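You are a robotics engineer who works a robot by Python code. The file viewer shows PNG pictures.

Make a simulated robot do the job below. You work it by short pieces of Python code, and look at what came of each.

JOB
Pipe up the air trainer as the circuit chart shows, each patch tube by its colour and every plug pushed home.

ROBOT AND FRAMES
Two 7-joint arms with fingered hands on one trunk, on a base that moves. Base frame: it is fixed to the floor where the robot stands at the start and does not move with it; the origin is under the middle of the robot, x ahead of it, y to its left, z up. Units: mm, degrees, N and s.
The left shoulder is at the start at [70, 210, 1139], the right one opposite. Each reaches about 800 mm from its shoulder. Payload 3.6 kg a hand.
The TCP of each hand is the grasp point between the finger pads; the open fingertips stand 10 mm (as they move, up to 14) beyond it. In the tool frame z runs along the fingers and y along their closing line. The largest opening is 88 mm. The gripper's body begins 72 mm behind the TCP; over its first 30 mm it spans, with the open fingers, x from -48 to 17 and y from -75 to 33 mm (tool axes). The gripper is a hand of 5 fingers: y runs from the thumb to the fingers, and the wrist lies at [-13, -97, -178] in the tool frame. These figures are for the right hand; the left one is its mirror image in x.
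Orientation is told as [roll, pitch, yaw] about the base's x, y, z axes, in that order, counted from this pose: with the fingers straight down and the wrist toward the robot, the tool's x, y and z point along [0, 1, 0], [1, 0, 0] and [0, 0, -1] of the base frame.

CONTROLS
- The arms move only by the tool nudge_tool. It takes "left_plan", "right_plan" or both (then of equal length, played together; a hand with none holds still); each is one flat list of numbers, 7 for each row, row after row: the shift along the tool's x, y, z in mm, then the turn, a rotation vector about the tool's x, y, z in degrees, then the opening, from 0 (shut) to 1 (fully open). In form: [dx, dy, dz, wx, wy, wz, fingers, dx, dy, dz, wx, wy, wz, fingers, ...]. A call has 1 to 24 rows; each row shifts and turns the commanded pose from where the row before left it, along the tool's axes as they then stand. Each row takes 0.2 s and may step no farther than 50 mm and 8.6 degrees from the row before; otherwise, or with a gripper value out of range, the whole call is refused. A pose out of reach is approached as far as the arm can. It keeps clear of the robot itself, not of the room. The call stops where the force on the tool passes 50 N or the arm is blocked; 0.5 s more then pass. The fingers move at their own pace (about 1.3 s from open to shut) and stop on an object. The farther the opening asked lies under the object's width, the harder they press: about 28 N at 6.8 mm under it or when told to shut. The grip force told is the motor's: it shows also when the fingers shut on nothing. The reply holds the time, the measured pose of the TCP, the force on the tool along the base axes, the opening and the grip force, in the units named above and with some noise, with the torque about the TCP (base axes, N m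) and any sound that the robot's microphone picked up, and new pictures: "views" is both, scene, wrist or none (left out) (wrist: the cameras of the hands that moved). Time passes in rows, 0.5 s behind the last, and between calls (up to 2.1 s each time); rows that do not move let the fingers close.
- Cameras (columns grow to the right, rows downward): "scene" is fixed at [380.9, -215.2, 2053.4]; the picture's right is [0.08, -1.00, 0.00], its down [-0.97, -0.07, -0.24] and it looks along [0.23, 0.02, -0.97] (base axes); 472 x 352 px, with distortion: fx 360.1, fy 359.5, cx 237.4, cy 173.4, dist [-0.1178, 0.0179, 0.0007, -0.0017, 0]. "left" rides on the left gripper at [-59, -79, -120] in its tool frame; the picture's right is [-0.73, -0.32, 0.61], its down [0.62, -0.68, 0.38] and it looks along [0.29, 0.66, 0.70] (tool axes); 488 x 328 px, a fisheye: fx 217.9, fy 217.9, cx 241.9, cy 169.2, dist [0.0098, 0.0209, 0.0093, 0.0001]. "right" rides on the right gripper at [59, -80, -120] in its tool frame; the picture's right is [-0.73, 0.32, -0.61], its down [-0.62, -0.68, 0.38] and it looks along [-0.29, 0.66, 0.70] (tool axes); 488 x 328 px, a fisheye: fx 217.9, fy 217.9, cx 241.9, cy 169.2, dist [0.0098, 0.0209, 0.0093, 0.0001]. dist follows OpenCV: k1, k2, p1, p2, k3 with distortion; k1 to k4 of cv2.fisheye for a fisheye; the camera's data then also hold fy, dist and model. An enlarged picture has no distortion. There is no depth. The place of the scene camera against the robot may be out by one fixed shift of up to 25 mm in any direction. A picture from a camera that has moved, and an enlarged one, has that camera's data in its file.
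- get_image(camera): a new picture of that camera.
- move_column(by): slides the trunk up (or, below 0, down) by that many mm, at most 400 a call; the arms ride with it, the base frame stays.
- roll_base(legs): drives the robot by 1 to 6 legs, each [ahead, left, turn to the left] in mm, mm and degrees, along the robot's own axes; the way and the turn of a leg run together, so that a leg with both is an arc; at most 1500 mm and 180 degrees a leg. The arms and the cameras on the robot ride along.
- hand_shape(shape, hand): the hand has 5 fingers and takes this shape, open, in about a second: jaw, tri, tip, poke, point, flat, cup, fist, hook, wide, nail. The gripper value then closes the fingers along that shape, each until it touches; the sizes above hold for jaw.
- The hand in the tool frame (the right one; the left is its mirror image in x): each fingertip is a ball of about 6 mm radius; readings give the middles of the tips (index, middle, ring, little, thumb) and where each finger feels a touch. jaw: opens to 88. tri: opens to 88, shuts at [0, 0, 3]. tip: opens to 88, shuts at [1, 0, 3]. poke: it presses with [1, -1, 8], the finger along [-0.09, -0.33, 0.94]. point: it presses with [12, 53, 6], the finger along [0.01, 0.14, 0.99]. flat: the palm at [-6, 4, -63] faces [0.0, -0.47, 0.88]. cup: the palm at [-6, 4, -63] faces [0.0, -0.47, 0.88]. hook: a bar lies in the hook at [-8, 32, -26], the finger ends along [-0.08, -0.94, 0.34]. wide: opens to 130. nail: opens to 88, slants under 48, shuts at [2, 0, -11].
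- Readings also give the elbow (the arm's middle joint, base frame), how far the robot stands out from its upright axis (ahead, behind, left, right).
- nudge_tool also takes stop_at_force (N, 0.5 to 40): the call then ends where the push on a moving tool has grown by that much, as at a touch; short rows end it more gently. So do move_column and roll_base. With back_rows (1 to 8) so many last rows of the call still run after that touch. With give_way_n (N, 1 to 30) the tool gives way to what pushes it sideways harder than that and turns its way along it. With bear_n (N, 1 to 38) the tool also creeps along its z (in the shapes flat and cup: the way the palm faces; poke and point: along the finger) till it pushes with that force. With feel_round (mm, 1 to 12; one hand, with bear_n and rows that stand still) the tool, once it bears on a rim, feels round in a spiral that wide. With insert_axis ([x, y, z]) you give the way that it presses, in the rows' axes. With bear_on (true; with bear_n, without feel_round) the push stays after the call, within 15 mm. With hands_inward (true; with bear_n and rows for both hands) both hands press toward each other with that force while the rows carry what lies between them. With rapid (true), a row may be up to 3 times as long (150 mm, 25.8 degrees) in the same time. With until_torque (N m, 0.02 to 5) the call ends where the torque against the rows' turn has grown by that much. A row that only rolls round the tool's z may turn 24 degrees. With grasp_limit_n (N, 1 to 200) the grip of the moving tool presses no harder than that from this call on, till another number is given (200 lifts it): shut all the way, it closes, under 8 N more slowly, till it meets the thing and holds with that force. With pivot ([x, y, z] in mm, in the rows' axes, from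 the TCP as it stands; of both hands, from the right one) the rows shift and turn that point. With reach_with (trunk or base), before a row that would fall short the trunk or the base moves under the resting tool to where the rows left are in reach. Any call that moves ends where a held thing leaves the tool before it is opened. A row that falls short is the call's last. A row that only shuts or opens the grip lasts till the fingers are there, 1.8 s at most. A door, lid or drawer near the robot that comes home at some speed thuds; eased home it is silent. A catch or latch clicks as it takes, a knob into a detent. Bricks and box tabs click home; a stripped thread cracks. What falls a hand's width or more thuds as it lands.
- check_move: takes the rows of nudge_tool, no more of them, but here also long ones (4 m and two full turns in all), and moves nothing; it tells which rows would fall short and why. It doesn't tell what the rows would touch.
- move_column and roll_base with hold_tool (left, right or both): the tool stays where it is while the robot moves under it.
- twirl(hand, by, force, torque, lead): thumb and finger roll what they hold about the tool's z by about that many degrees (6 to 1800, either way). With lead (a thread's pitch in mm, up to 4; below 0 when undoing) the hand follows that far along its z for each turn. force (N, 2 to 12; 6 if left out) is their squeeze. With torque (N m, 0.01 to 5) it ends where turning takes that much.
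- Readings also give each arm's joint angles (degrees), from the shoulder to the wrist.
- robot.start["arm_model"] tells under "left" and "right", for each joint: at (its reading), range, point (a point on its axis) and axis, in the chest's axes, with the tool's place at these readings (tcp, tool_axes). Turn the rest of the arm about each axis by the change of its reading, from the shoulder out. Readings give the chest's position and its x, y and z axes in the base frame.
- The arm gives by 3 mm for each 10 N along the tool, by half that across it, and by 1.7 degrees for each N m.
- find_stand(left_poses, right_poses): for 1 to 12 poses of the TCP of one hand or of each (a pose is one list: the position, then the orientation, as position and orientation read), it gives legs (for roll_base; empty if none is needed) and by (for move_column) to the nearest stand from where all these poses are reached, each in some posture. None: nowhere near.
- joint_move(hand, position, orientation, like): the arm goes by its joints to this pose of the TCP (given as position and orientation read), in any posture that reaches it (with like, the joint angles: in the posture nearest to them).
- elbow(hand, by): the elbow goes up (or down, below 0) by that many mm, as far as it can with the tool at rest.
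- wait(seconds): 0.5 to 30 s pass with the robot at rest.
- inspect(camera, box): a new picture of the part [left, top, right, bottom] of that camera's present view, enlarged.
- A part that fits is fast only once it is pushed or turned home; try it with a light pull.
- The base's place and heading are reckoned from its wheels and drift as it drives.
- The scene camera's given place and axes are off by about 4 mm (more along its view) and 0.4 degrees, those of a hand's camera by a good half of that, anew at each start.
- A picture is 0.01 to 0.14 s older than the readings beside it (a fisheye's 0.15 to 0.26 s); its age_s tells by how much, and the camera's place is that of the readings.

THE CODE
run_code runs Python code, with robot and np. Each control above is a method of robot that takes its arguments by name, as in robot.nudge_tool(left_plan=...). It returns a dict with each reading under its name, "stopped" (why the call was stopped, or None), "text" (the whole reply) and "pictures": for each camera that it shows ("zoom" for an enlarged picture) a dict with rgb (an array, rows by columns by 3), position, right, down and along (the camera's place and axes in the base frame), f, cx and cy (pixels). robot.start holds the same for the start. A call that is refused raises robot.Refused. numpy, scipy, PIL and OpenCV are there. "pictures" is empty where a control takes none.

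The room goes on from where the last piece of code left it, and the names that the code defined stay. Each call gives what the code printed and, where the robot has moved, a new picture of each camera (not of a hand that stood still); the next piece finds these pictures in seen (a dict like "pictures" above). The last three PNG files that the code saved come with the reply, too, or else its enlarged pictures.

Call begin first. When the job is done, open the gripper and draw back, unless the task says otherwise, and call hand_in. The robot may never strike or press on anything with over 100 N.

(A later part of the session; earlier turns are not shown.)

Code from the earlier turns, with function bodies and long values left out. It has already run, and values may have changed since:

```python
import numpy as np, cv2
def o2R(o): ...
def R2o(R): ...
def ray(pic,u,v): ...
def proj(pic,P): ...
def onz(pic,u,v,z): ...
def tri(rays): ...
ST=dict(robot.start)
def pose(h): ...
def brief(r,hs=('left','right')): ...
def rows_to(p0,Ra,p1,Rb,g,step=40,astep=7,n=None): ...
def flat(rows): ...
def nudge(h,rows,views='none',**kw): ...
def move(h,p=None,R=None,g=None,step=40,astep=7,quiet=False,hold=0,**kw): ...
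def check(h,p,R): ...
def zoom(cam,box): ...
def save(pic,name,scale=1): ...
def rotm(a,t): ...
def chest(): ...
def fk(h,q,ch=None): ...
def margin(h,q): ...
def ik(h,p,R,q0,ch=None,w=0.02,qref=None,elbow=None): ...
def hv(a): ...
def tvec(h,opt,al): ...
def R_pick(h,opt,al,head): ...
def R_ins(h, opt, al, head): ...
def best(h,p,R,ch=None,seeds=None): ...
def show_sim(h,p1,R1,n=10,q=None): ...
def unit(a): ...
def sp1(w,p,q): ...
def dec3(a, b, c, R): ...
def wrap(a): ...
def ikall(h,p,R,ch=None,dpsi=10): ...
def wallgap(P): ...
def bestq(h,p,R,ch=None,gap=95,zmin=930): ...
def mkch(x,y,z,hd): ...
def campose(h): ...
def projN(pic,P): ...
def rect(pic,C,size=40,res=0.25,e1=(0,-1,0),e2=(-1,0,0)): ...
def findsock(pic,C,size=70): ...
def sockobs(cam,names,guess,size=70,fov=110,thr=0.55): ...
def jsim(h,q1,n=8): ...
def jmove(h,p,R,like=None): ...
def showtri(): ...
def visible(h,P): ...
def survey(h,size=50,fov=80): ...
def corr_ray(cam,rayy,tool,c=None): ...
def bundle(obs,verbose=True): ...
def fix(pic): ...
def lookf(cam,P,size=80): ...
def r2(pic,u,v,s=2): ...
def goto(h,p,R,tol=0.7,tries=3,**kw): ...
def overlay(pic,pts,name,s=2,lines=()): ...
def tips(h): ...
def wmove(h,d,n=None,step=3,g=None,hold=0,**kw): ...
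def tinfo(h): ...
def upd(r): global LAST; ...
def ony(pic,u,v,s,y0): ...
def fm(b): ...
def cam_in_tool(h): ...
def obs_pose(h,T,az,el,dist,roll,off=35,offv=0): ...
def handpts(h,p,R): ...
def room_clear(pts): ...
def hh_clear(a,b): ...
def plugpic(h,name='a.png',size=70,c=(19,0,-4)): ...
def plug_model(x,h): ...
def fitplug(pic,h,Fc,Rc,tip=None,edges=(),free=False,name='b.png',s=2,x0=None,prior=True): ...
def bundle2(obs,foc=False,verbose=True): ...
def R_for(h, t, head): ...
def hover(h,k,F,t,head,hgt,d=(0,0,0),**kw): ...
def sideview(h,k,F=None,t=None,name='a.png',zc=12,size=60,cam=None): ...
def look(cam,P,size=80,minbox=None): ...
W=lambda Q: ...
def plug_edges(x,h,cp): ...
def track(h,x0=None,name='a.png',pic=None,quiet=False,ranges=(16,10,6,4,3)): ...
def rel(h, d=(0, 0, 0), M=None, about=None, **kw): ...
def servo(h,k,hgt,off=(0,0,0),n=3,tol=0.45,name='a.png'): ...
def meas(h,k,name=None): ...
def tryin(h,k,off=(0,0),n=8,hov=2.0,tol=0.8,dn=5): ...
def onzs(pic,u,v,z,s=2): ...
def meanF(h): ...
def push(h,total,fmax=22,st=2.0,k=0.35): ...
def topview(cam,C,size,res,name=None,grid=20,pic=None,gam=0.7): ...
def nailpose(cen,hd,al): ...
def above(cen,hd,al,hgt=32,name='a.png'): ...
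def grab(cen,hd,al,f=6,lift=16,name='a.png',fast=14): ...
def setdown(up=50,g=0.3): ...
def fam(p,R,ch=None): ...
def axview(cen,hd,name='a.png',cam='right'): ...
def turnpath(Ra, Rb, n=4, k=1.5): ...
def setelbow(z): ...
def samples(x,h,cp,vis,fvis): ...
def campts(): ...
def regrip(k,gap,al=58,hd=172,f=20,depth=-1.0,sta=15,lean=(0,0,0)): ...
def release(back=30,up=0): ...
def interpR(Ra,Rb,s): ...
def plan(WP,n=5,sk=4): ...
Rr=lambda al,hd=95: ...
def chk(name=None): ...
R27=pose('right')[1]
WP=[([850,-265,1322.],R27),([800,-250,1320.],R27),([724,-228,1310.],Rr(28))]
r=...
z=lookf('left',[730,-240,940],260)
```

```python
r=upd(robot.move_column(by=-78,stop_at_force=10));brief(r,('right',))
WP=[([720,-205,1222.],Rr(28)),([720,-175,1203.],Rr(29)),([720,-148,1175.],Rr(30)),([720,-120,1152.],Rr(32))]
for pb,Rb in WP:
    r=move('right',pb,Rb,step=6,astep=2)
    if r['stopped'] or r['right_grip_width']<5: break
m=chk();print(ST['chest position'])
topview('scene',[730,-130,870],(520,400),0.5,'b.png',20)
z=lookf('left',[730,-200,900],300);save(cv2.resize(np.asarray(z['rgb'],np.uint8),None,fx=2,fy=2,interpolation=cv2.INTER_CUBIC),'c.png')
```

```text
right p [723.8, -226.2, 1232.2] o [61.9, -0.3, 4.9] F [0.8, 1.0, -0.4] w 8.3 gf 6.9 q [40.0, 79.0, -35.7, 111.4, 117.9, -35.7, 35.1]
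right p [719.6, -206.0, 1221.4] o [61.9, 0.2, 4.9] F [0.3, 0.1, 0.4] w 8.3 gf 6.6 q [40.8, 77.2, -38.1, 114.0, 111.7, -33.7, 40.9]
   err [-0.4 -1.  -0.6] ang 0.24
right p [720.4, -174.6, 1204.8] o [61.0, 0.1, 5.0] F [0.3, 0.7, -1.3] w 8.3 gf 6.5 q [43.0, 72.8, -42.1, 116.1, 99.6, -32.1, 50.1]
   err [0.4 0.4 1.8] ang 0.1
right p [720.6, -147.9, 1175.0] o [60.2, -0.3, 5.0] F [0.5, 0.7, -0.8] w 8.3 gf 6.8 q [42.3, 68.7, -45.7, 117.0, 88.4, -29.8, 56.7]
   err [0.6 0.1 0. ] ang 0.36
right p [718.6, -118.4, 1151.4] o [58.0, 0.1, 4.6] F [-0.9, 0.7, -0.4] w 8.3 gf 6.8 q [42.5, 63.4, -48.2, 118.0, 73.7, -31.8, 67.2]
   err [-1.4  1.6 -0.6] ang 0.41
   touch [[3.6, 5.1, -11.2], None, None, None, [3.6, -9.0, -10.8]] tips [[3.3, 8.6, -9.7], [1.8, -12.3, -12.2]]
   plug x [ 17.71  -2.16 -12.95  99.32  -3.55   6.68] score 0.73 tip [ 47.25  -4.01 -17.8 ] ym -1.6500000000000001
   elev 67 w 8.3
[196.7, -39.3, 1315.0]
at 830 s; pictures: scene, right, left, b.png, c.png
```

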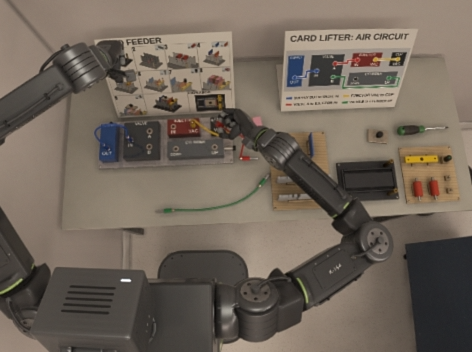

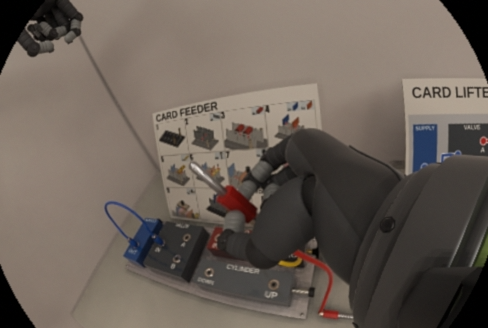

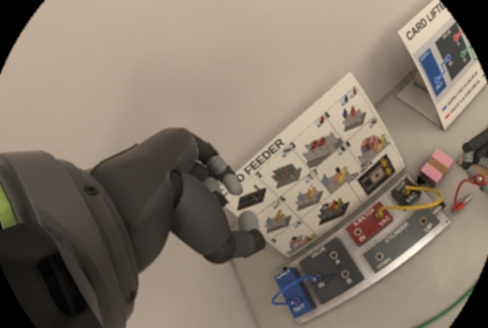

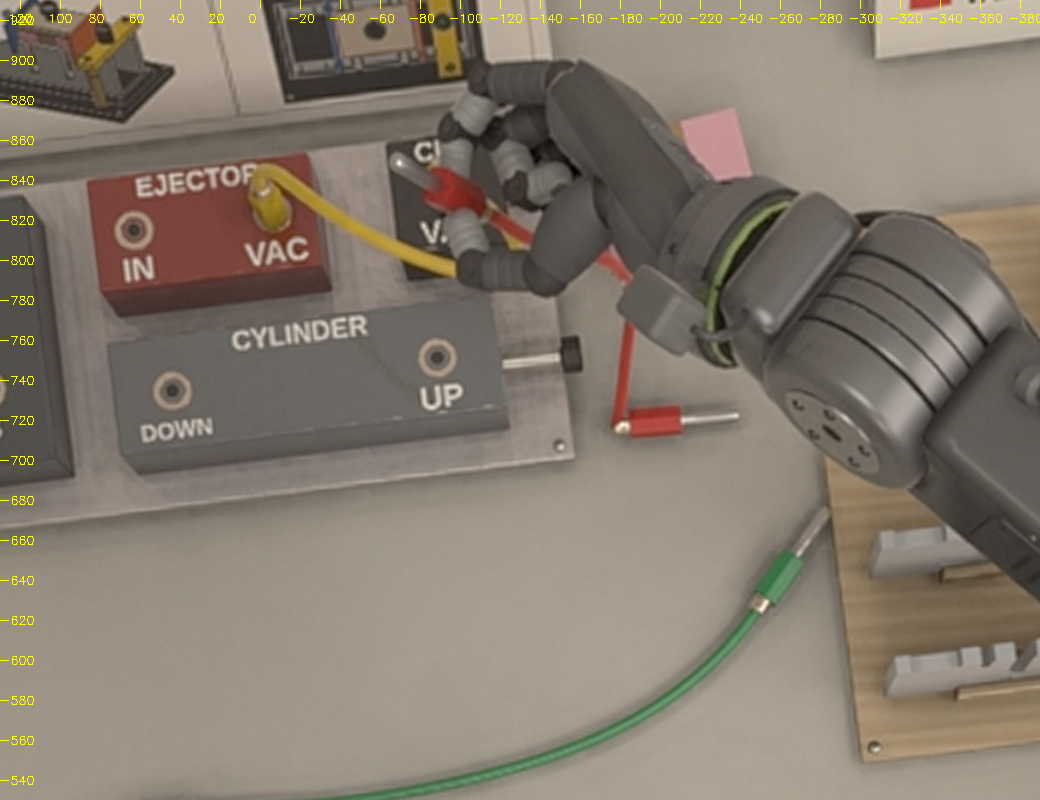

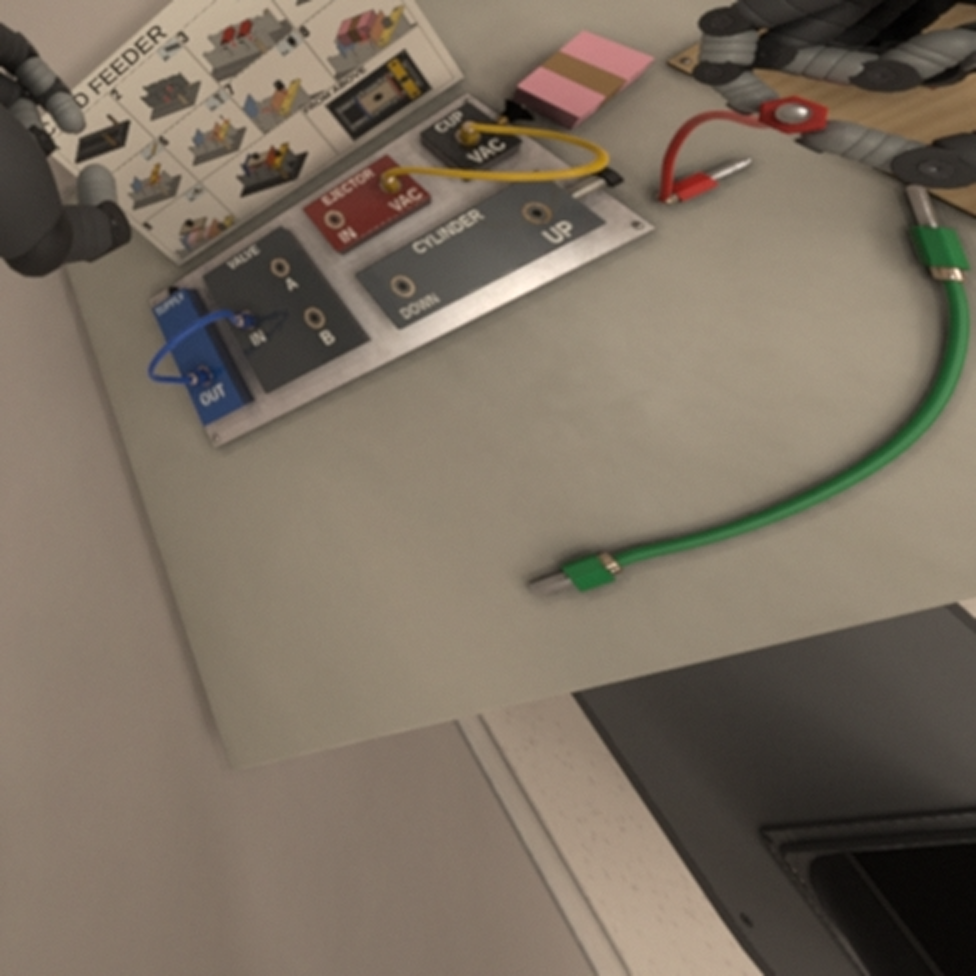

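```python
WP=[([718,-55,1135.],Rr(41,96)),([718,-20,1128.],Rr(48,96))]
for pb,Rb in WP:
    r=move('right',pb,Rb,step=7,astep=2.5)
r=upd(robot.move_column(by=-28,stop_at_force=10));brief(r,('right',));m=chk()
WP=[([718,15,1082.],Rr(58,97)),([720,55,1035.],Rr(71,97)),([725,76,980.],Rr(84,97)),([730,80,935.],Rr(94,97))]
plan(WP,n=4,sk=8)
```

```text
right p [716.7, -56.5, 1134.4] o [49.1, 0.4, 6.0] F [0.3, 0.2, -1.1] w 8.3 gf 6.0 q [47.5, 50.5, -52.1, 118.0, 55.7, -46.6, 76.9]
   err [-1.3 -1.5 -0.6] ang 0.41
right p [719.8, -18.9, 1127.8] o [41.8, -0.2, 6.3] F [0.7, -0.5, 0.0] w 8.3 gf 6.7 q [54.0, 42.6, -57.2, 116.5, 48.5, -56.7, 80.6]
   err [ 1.8  1.1 -0.2] ang 0.41
right p [719.1, -18.4, 1100.1] o [41.8, -0.1, 6.2] F [0.1, -0.1, -1.1] w 8.3 gf 6.4 q [53.5, 42.6, -57.1, 116.4, 48.1, -56.4, 80.4]
   touch [[2.7, 4.7, -10.8], None, None, None, [3.2, -7.4, -11.0]] tips [[3.3, 8.6, -9.7], [1.8, -12.3, -12.2]]
   plug x [ 18.23  -2.07 -12.86  97.61  -2.28   6.1 ] score 0.77 tip [ 47.94  -3.26 -16.83] ym -1.05
   elev 49 w 8.3
every row is in reach

[ 718.   15. 1082.] [32.  0.  7.] cam [ 636.38   -9.53 1223.94] wrist [ 634.56 -101.39 1226.06]
    1 [ 40.  21. -40. 112.  34. -79.  63.] [ 498. -312. 1077.]
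    23 [ 72.  37. -80. 112.  45. -57.  91.] [ 549. -380. 1210.]
    21 [ 110.   30. -125.  112.   42.  -33.  125.] [ 562. -348. 1365.]
[ 720.   55. 1035.] [19.  0.  7.] cam [ 634.45   62.52 1176.54] wrist [ 632.28  -26.54 1199.07]
    3 [ 56.  20. -66. 103.  31. -77.  76.] [ 545. -297. 1132.]
    23 [  89.   23. -104.  103.   45.  -57.  103.] [ 585. -305. 1273.]
    9 [ 115.    7. -138.  103.   48.  -34.  133.] [ 571. -231. 1399.]
[725.  76. 980.] [6. 0. 7.] cam [ 635.62  114.67 1113.88] wrist [ 632.57   32.88 1155.67]
    1 [ 62.  12. -79.  90.  28. -79.  77.] [ 558. -249. 1146.]
    19 [  89.    9. -113.   90.   48.  -61.  101.] [ 591. -232. 1271.]
    4 [ 111.   -8. -143.   90.   61.  -37.  123.] [ 566. -153. 1371.]
[730.  80. 935.] [-4.  0.  7.] cam [ 637.88  141.   1058.29] wrist [ 633.79   67.63 1113.47]
    1 [ 24. -21. -27.  79. -27. -79.  27.] [ 410. -106. 1041.]
    13 [  82.    2. -113.   79.   46.  -67.   94.] [ 584. -194. 1234.]
    4 [ 102.  -13. -143.   79.   67.  -46.  111.] [ 566. -125. 1323.]
at 837 s; pictures: scene, right, left, 1047_zoom.png
```

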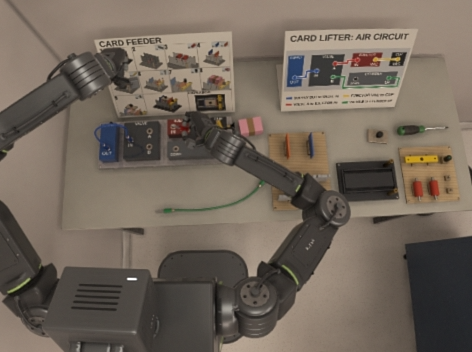

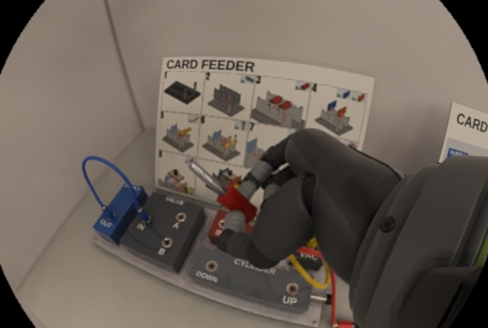

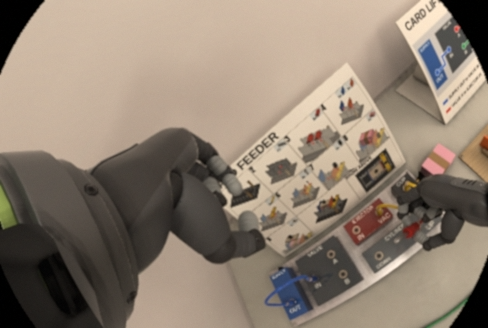

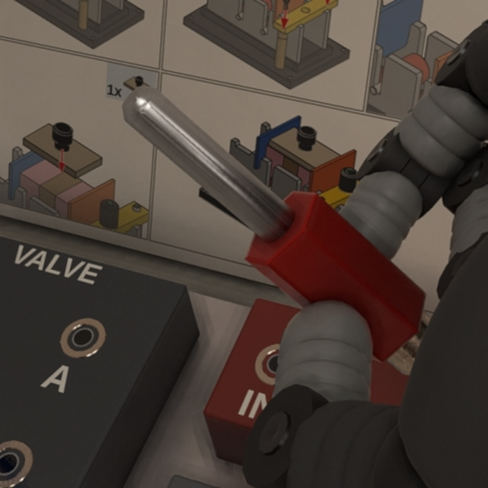

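```python
setelbow(1240)
for pb,Rb in WP:
    r=move('right',pb,Rb,step=7,astep=2.5)
    if r['stopped'] or r['right_grip_width']<5: break
m=chk('a.png');print(m['Fw'],m['axis'],ST['right_elbow'])
topview('scene',[730,-80,880],(520,400),0.5,'b.png',20)
topview('left',[730,20,900],(400,240),0.4,'c.png',20)
```

```text
elbow [523.7, -425.7, 1239.3] [77.3, 48.2, -86.8, 116.3, 47.4, -42.1, 97.2]
right p [717.6, 16.1, 1082.6] o [32.1, 0.2, 6.9] F [0.1, 0.2, -0.2] w 8.3 gf 6.6 q [79.5, 38.3, -88.9, 112.9, 45.3, -53.4, 97.0]
   err [-0.4  1.1  0.6] ang 0.25
right p [720.5, 54.1, 1034.1] o [18.8, -0.5, 7.3] F [0.4, -0.2, 0.5] w 8.3 gf 6.6 q [79.9, 24.3, -94.6, 103.5, 41.0, -63.1, 96.2]
   err [ 0.5 -0.9 -0.9] ang 0.62
right p [724.7, 75.5, 980.7] o [6.1, 0.1, 7.1] F [-0.3, -0.7, -0.7] w 8.3 gf 6.2 q [79.7, 12.5, -100.7, 91.5, 41.2, -69.1, 93.3]
   err [-0.3 -0.5  0.7] ang 0.17
right p [730.2, 80.8, 935.0] o [-4.2, 0.2, 6.9] F [0.6, 0.5, 0.6] w 8.3 gf 6.6 q [76.5, 3.8, -104.7, 79.6, 40.0, -72.3, 89.0]
   err [0.2 0.8 0. ] ang 0.3
   touch [[3.4, 5.7, -10.9], None, None, None, [2.4, -8.8, -11.1]] tips [[3.3, 8.6, -9.7], [1.8, -12.3, -12.2]]
   plug x [ 17.87  -1.73 -11.14  94.42  -2.75   6.46] score 0.80 tip [ 47.75  -3.17 -13.45] ym -1.2500000000000002
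   elev 0 w 8.3
[729.55 100.27 944.44] [-0.17  0.99  0.01] [578.0, -207.3, 1207.6]
at 847 s; pictures: scene, right, a.png, b.png, c.png
```

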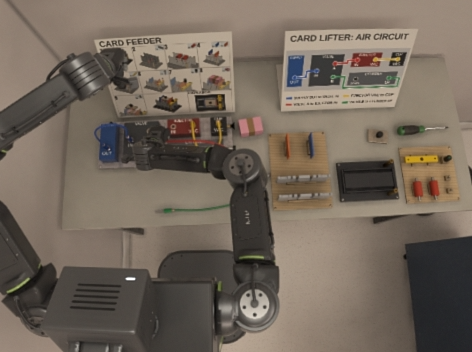

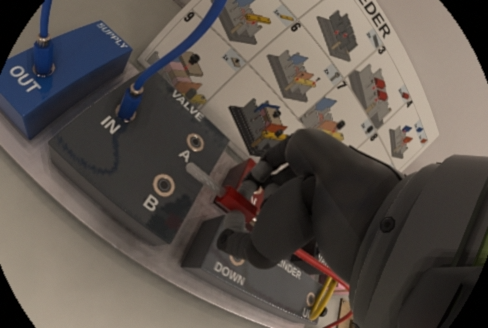

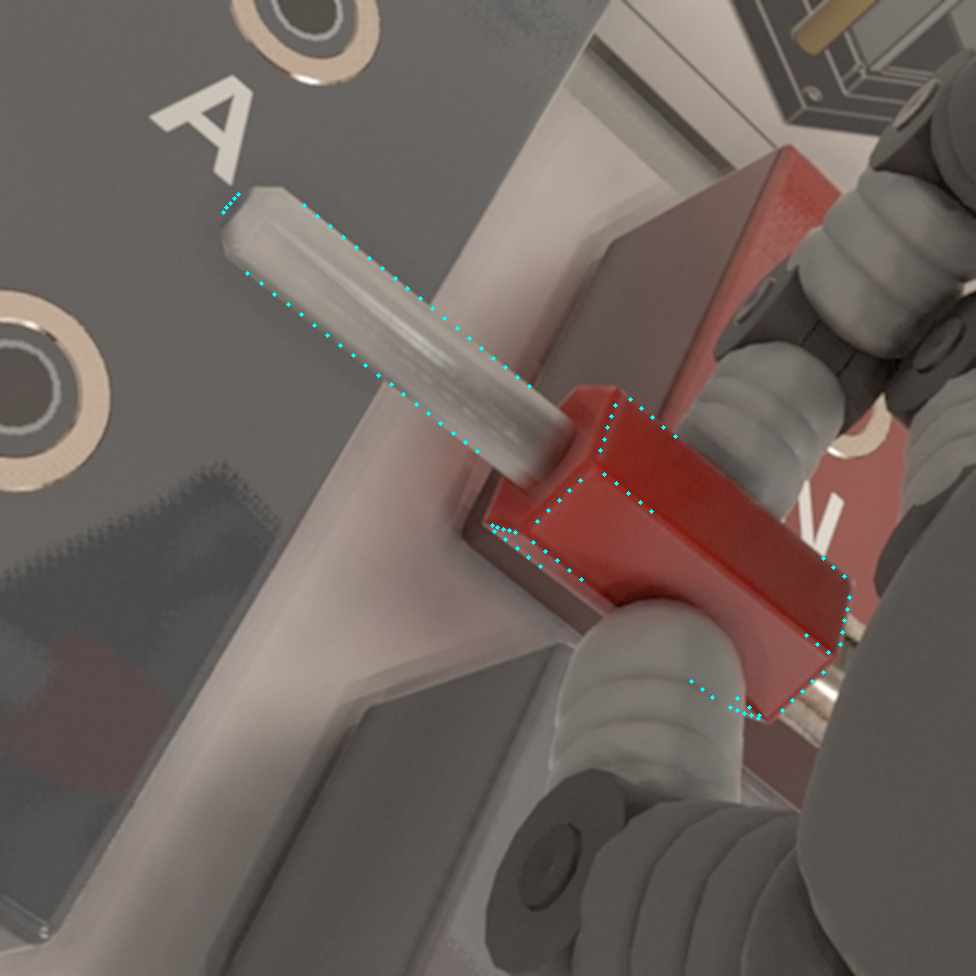

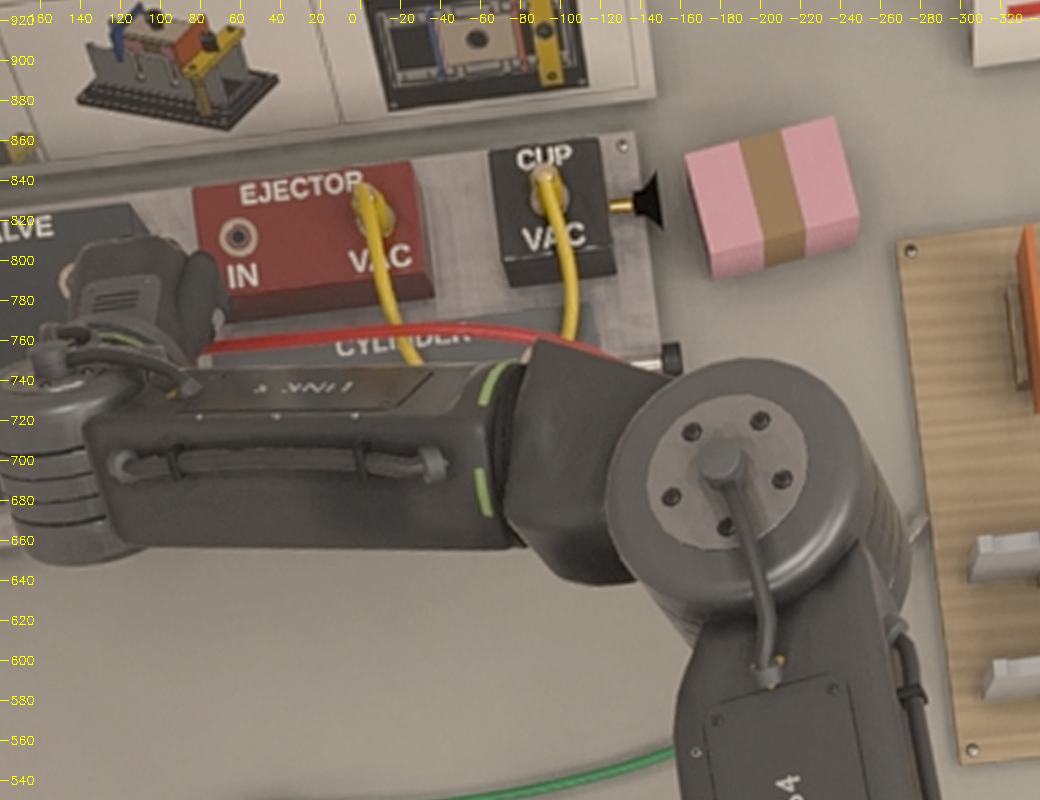

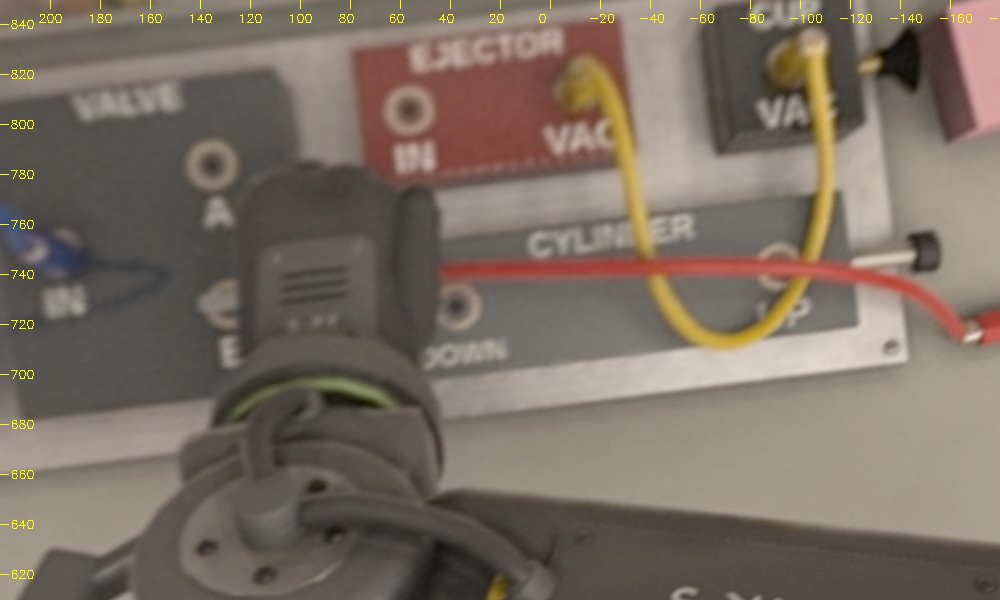

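```python
r=move('right',[690,92,945],Rr(92,105),step=6,astep=2)
r=move('right',[635,100,935],Rr(92,112),step=6,astep=2)
upd(robot.wait(seconds=1.0))
m=chk();print(m['Fw'],m['axis'],ST['right_elbow'])
topview('scene',[730,-80,880],(520,400),0.5,'b.png',20)
topview('left',[710,-40,900],(440,280),0.44,'c.png',20)
```

```text
right p [691.1, 91.4, 946.0] o [-1.7, -0.1, 14.9] F [0.2, 0.1, -0.3] w 8.3 gf 5.8 q [77.0, 6.7, -105.3, 90.1, 37.3, -71.3, 89.8]
   err [ 1.1 -0.6  1. ] ang 0.33
right p [633.6, 101.7, 934.3] o [-2.2, -0.1, 22.0] F [0.8, 0.4, -0.4] w 8.3 gf 6.3 q [76.1, 6.3, -107.6, 99.1, 33.9, -73.8, 91.7]
   err [-1.4  1.7 -0.7] ang 0.22
   touch [[2.0, 4.6, -10.8], None, None, None, [3.5, -8.3, -11.1]] tips [[3.3, 8.6, -9.7], [1.8, -12.3, -12.2]]
   plug x [ 17.67  -1.64 -12.16  98.89  -2.59   6.18] score 0.86 tip [ 47.28  -2.99 -16.79] ym -1.5500000000000005
   elev 7 w 8.3
[627.41 118.07 944.92] [-0.42  0.9   0.12] [578.5, -216.3, 1202.8]
at 852 s; pictures: scene, right, b.png, c.png
```

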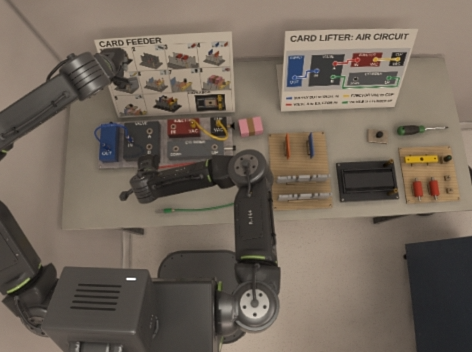

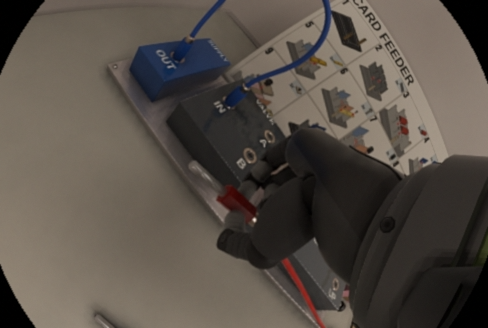

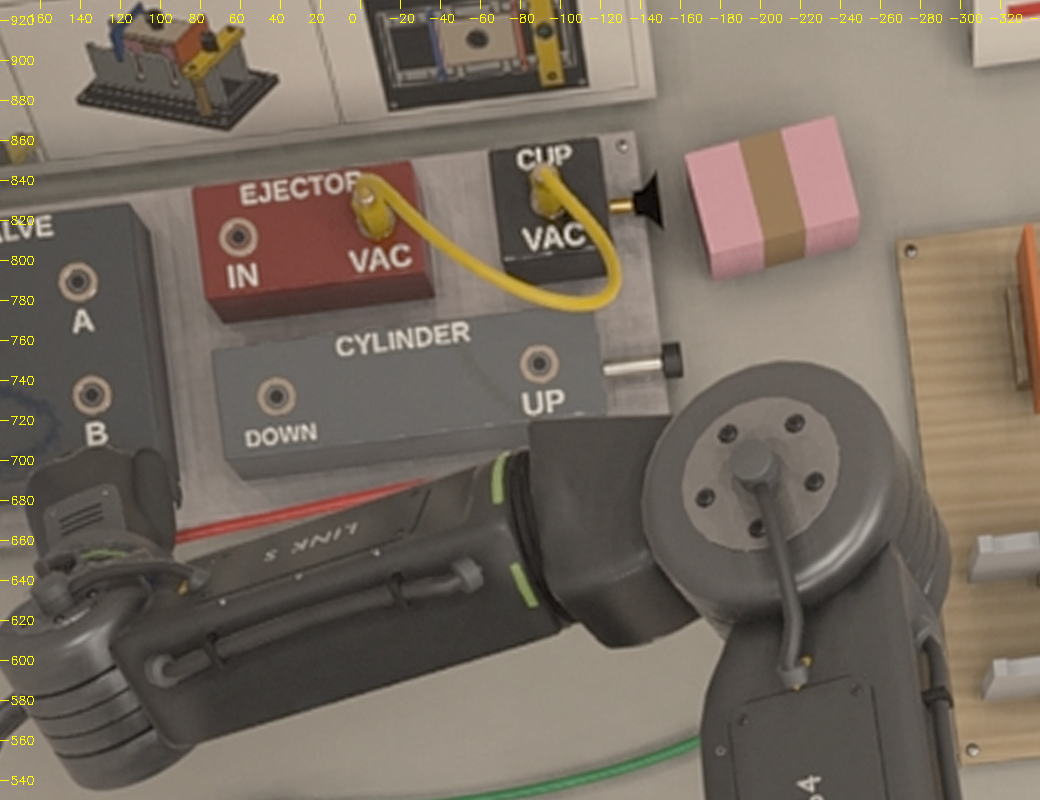

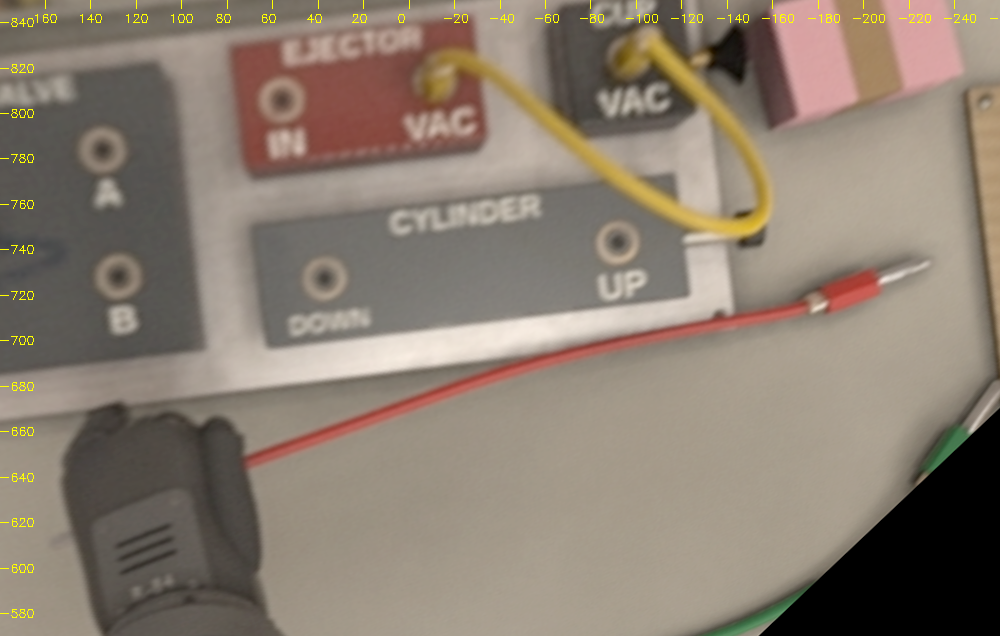

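```python
r=move('right',[680,92,945],Rr(97,105),step=6,astep=2)
r=move('right',[730,80,930],Rr(98,97),step=5,astep=2)
m=chk();print(m['Fw'],m['axis'],ST['right_elbow'])
topview('left',[730,-40,900],(440,280),0.44,'c.png',20)
z=lookf('right',[740,-60,920],260);save(cv2.resize(np.asarray(z['rgb'],np.uint8),None,fx=2,fy=2,interpolation=cv2.INTER_CUBIC),'b.png')
```

```text
right p [679.1, 90.8, 945.1] o [-7.1, 0.1, 15.0] F [0.1, 0.4, -0.3] w 8.3 gf 6.3 q [81.3, 3.1, -109.3, 90.7, 41.4, -75.2, 91.0]
   err [-0.9 -1.2  0.1] ang 0.14
right p [731.9, 80.6, 930.7] o [-7.8, 0.1, 7.2] F [0.5, 0.2, 0.6] w 8.3 gf 6.6 q [78.8, 0.9, -108.9, 77.1, 42.8, -72.5, 89.0]
   err [1.9 0.6 0.7] ang 0.3
   touch [[2.8, 5.3, -10.8], None, None, None, [3.0, -8.3, -11.1]] tips [[3.3, 8.6, -9.7], [2.7, -12.7, -12.7]]
   plug x [ 17.7   -1.37 -12.07  98.83  -1.62   6.01] score 0.83 tip [ 47.34  -2.22 -16.67] ym -1.2000000000000004
   elev 1 w 8.3
[729.26  99.3  938.64] [-0.16  0.99  0.02] [578.9, -190.5, 1216.9]
at 857 s; pictures: scene, right, c.png, b.png
```

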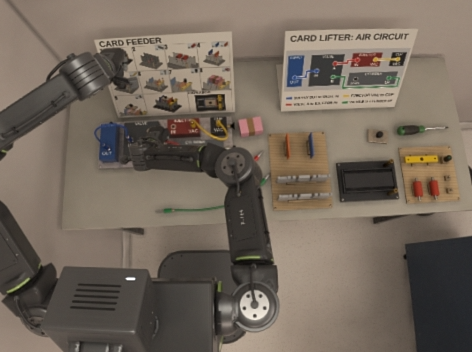

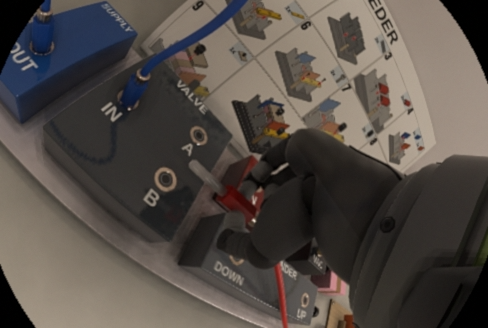

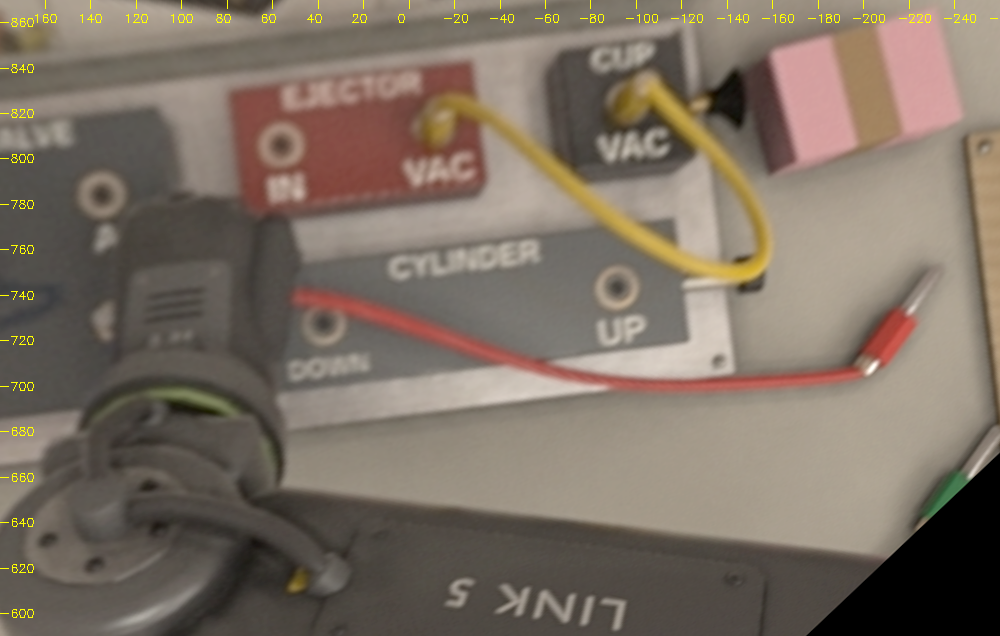

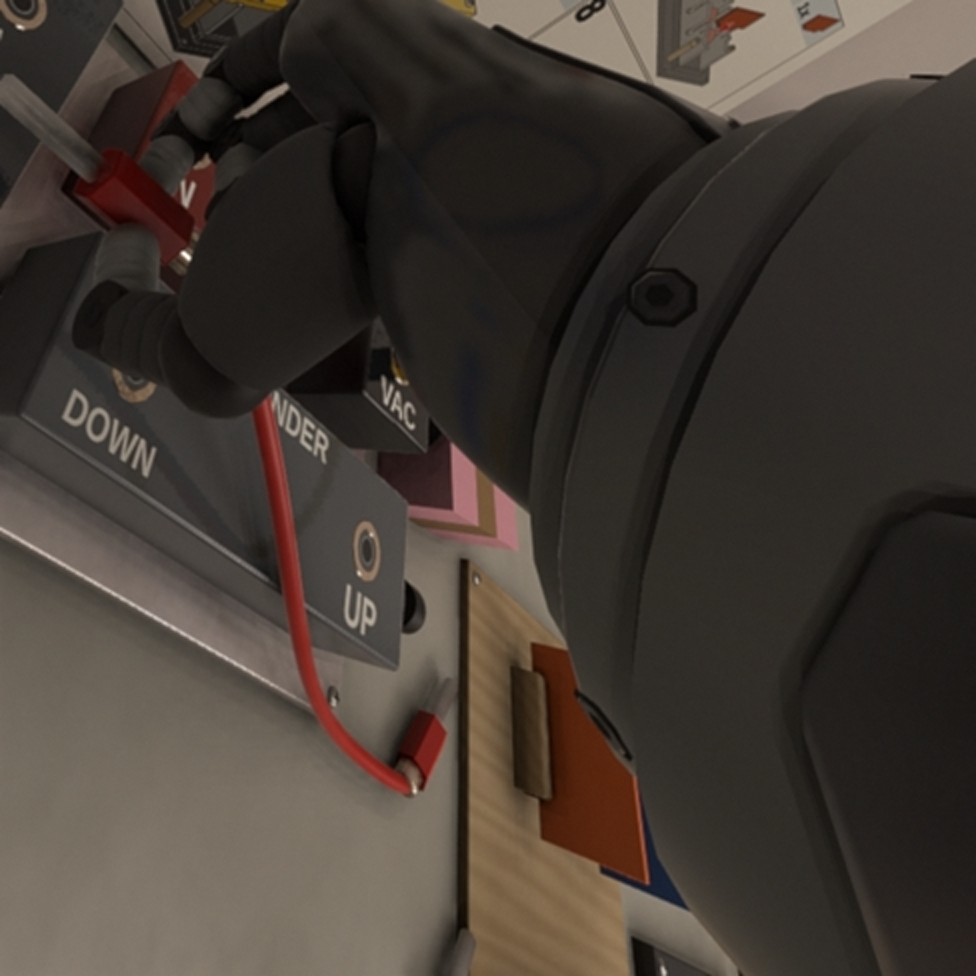

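```python
setelbow(1255)
t=m['t'];F=m['F'];Cs=F-13*t
Rg=Rr(98.5,86)
pg=np.array([731,83,904.5])-Rg@Cs
r=goto('right',pg+[0,0,14],Rg,tries=2,tol=1.0,step=5,astep=2)
m=chk();print(m['Fw']-13*m['axis'],m['axis'])
axview(np.array([731,83,904.5]),88,'a.png')
topview('right',[731,83,900],(120,90),0.12,'b.png',10)
```

```text
elbow [584.3, -172.6, 1256.1] [86.7, -2.8, -120.6, 77.0, 51.5, -65.4, 96.0]
right p [732.4, 75.8, 909.0] o [-9.0, 0.1, -3.8] F [-0.1, 0.2, 0.5] w 8.3 gf 6.8 q [76.5, -4.0, -110.2, 69.2, 44.8, -77.2, 95.7]
   err [ 0.84 -0.85 -0.26] elbow [571.7, -165.6, 1200.9] gap 637
   touch [[2.4, 4.9, -10.5], None, None, None, [2.5, -8.2, -11.1]] tips [[3.3, 8.6, -9.7], [2.7, -12.7, -12.7]]
   plug x [ 17.79  -1.45 -12.04  98.7   -1.89   6.2 ] score 0.88 tip [ 47.43  -2.44 -16.57] ym -1.3499999999999994
   elev -0 w 8.3
[734.03  84.31 917.8 ] [ 0.03  1.   -0.  ]
at 861 s; pictures: scene, right, a.png, b.png
```

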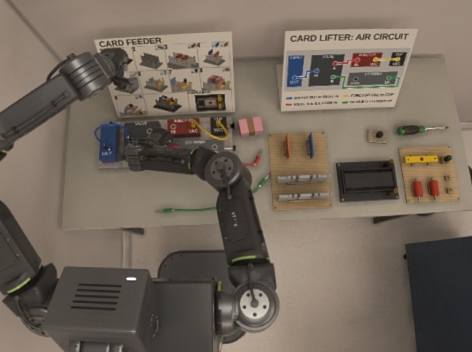

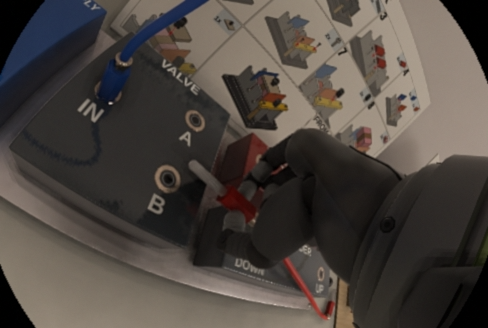

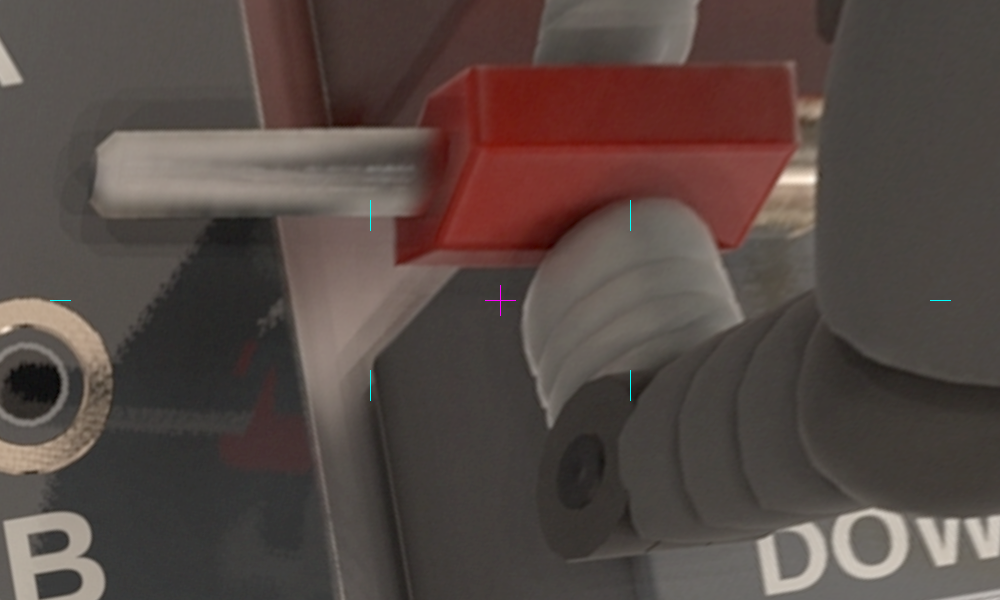

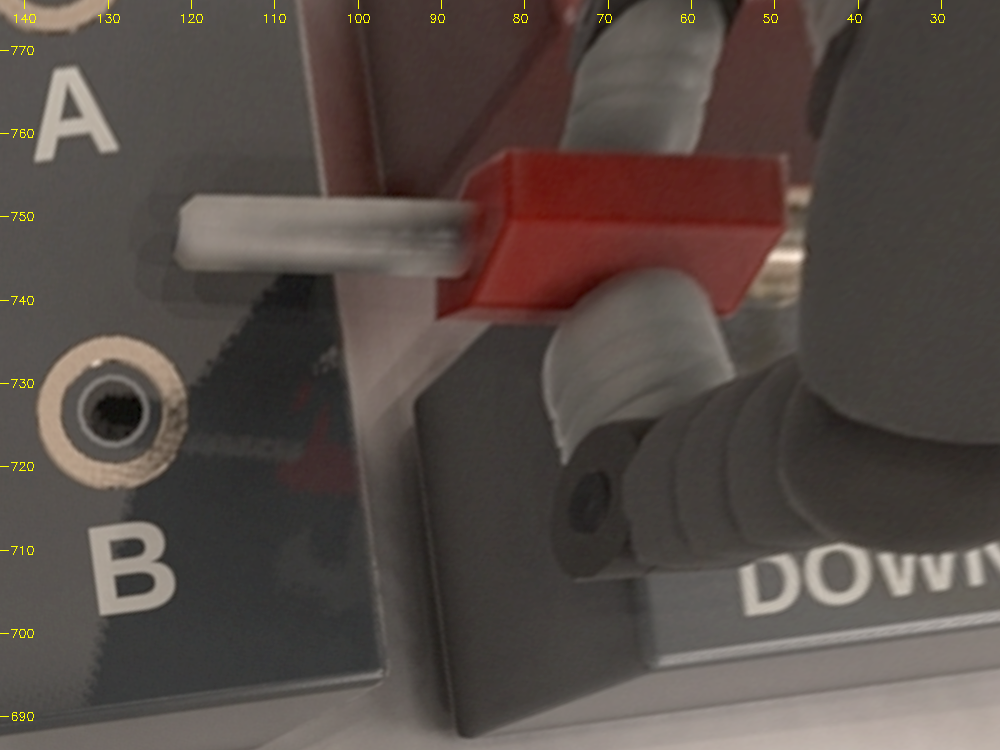

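```python
r=wmove('right',[-1,-1,-9],step=3)
r=wmove('right',[0,0,-7],step=1.0,stop_at_force=1.8);m=chk();print(m['Fw']-13*m['axis'],m['axis'])
r=wmove('right',[0,0,0.3],g=0.25,n=1,hold=2)
r=wmove('right',[0,0,40],step=6)
topview('right',[731,83,904],(120,90),0.12,'b.png',10)
topview('left',[730,-40,900],(440,280),0.44,'c.png',20)
```

```text
right p [730.7, 77.2, 899.5] o [-9.0, 0.0, -3.8] F [-0.2, 0.3, -0.3] w 8.3 gf 6.3 q [71.0, -3.1, -104.1, 67.9, 38.0, -79.5, 92.3]
right p [731.1, 76.1, 893.6] o [-9.0, 0.0, -3.8] F [0.9, 0.1, 1.1] w 8.4 gf 6.4 q [68.1, -2.8, -100.8, 67.2, 34.3, -80.3, 90.4]
STOPPED stopped in row 7 (right hand): the force on the tool changed by as much as was asked; the commanded pose now lies on the row's line, as far along as the tool got
   touch [[3.1, 4.7, -10.6], None, None, None, [2.6, -8.1, -11.2]] tips [[3.5, 9.4, -10.9], [1.6, -11.9, -11.9]]
   plug x [ 18.13  -1.9  -13.7   99.61  -2.53   5.23] score 0.87 tip [ 47.68  -3.22 -18.7 ] ym -1.3999999999999997
   elev 1 w 8.4
[731.98  84.59 904.54] [0.02 1.   0.01]
right p [731.3, 76.3, 894.5] o [-9.0, 0.0, -3.8] F [-0.1, 0.0, -0.4] w 22.4 gf 0.0 q [68.1, -3.0, -100.8, 67.0, 34.3, -80.3, 90.3]
right p [730.4, 77.3, 933.5] o [-9.0, 0.0, -3.8] F [-0.1, 0.2, 1.1] w 22.4 gf 0.0 q [77.2, -2.1, -105.7, 73.0, 43.8, -81.4, 93.9]
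at 868 s; pictures: scene, right, b.png, c.png
```

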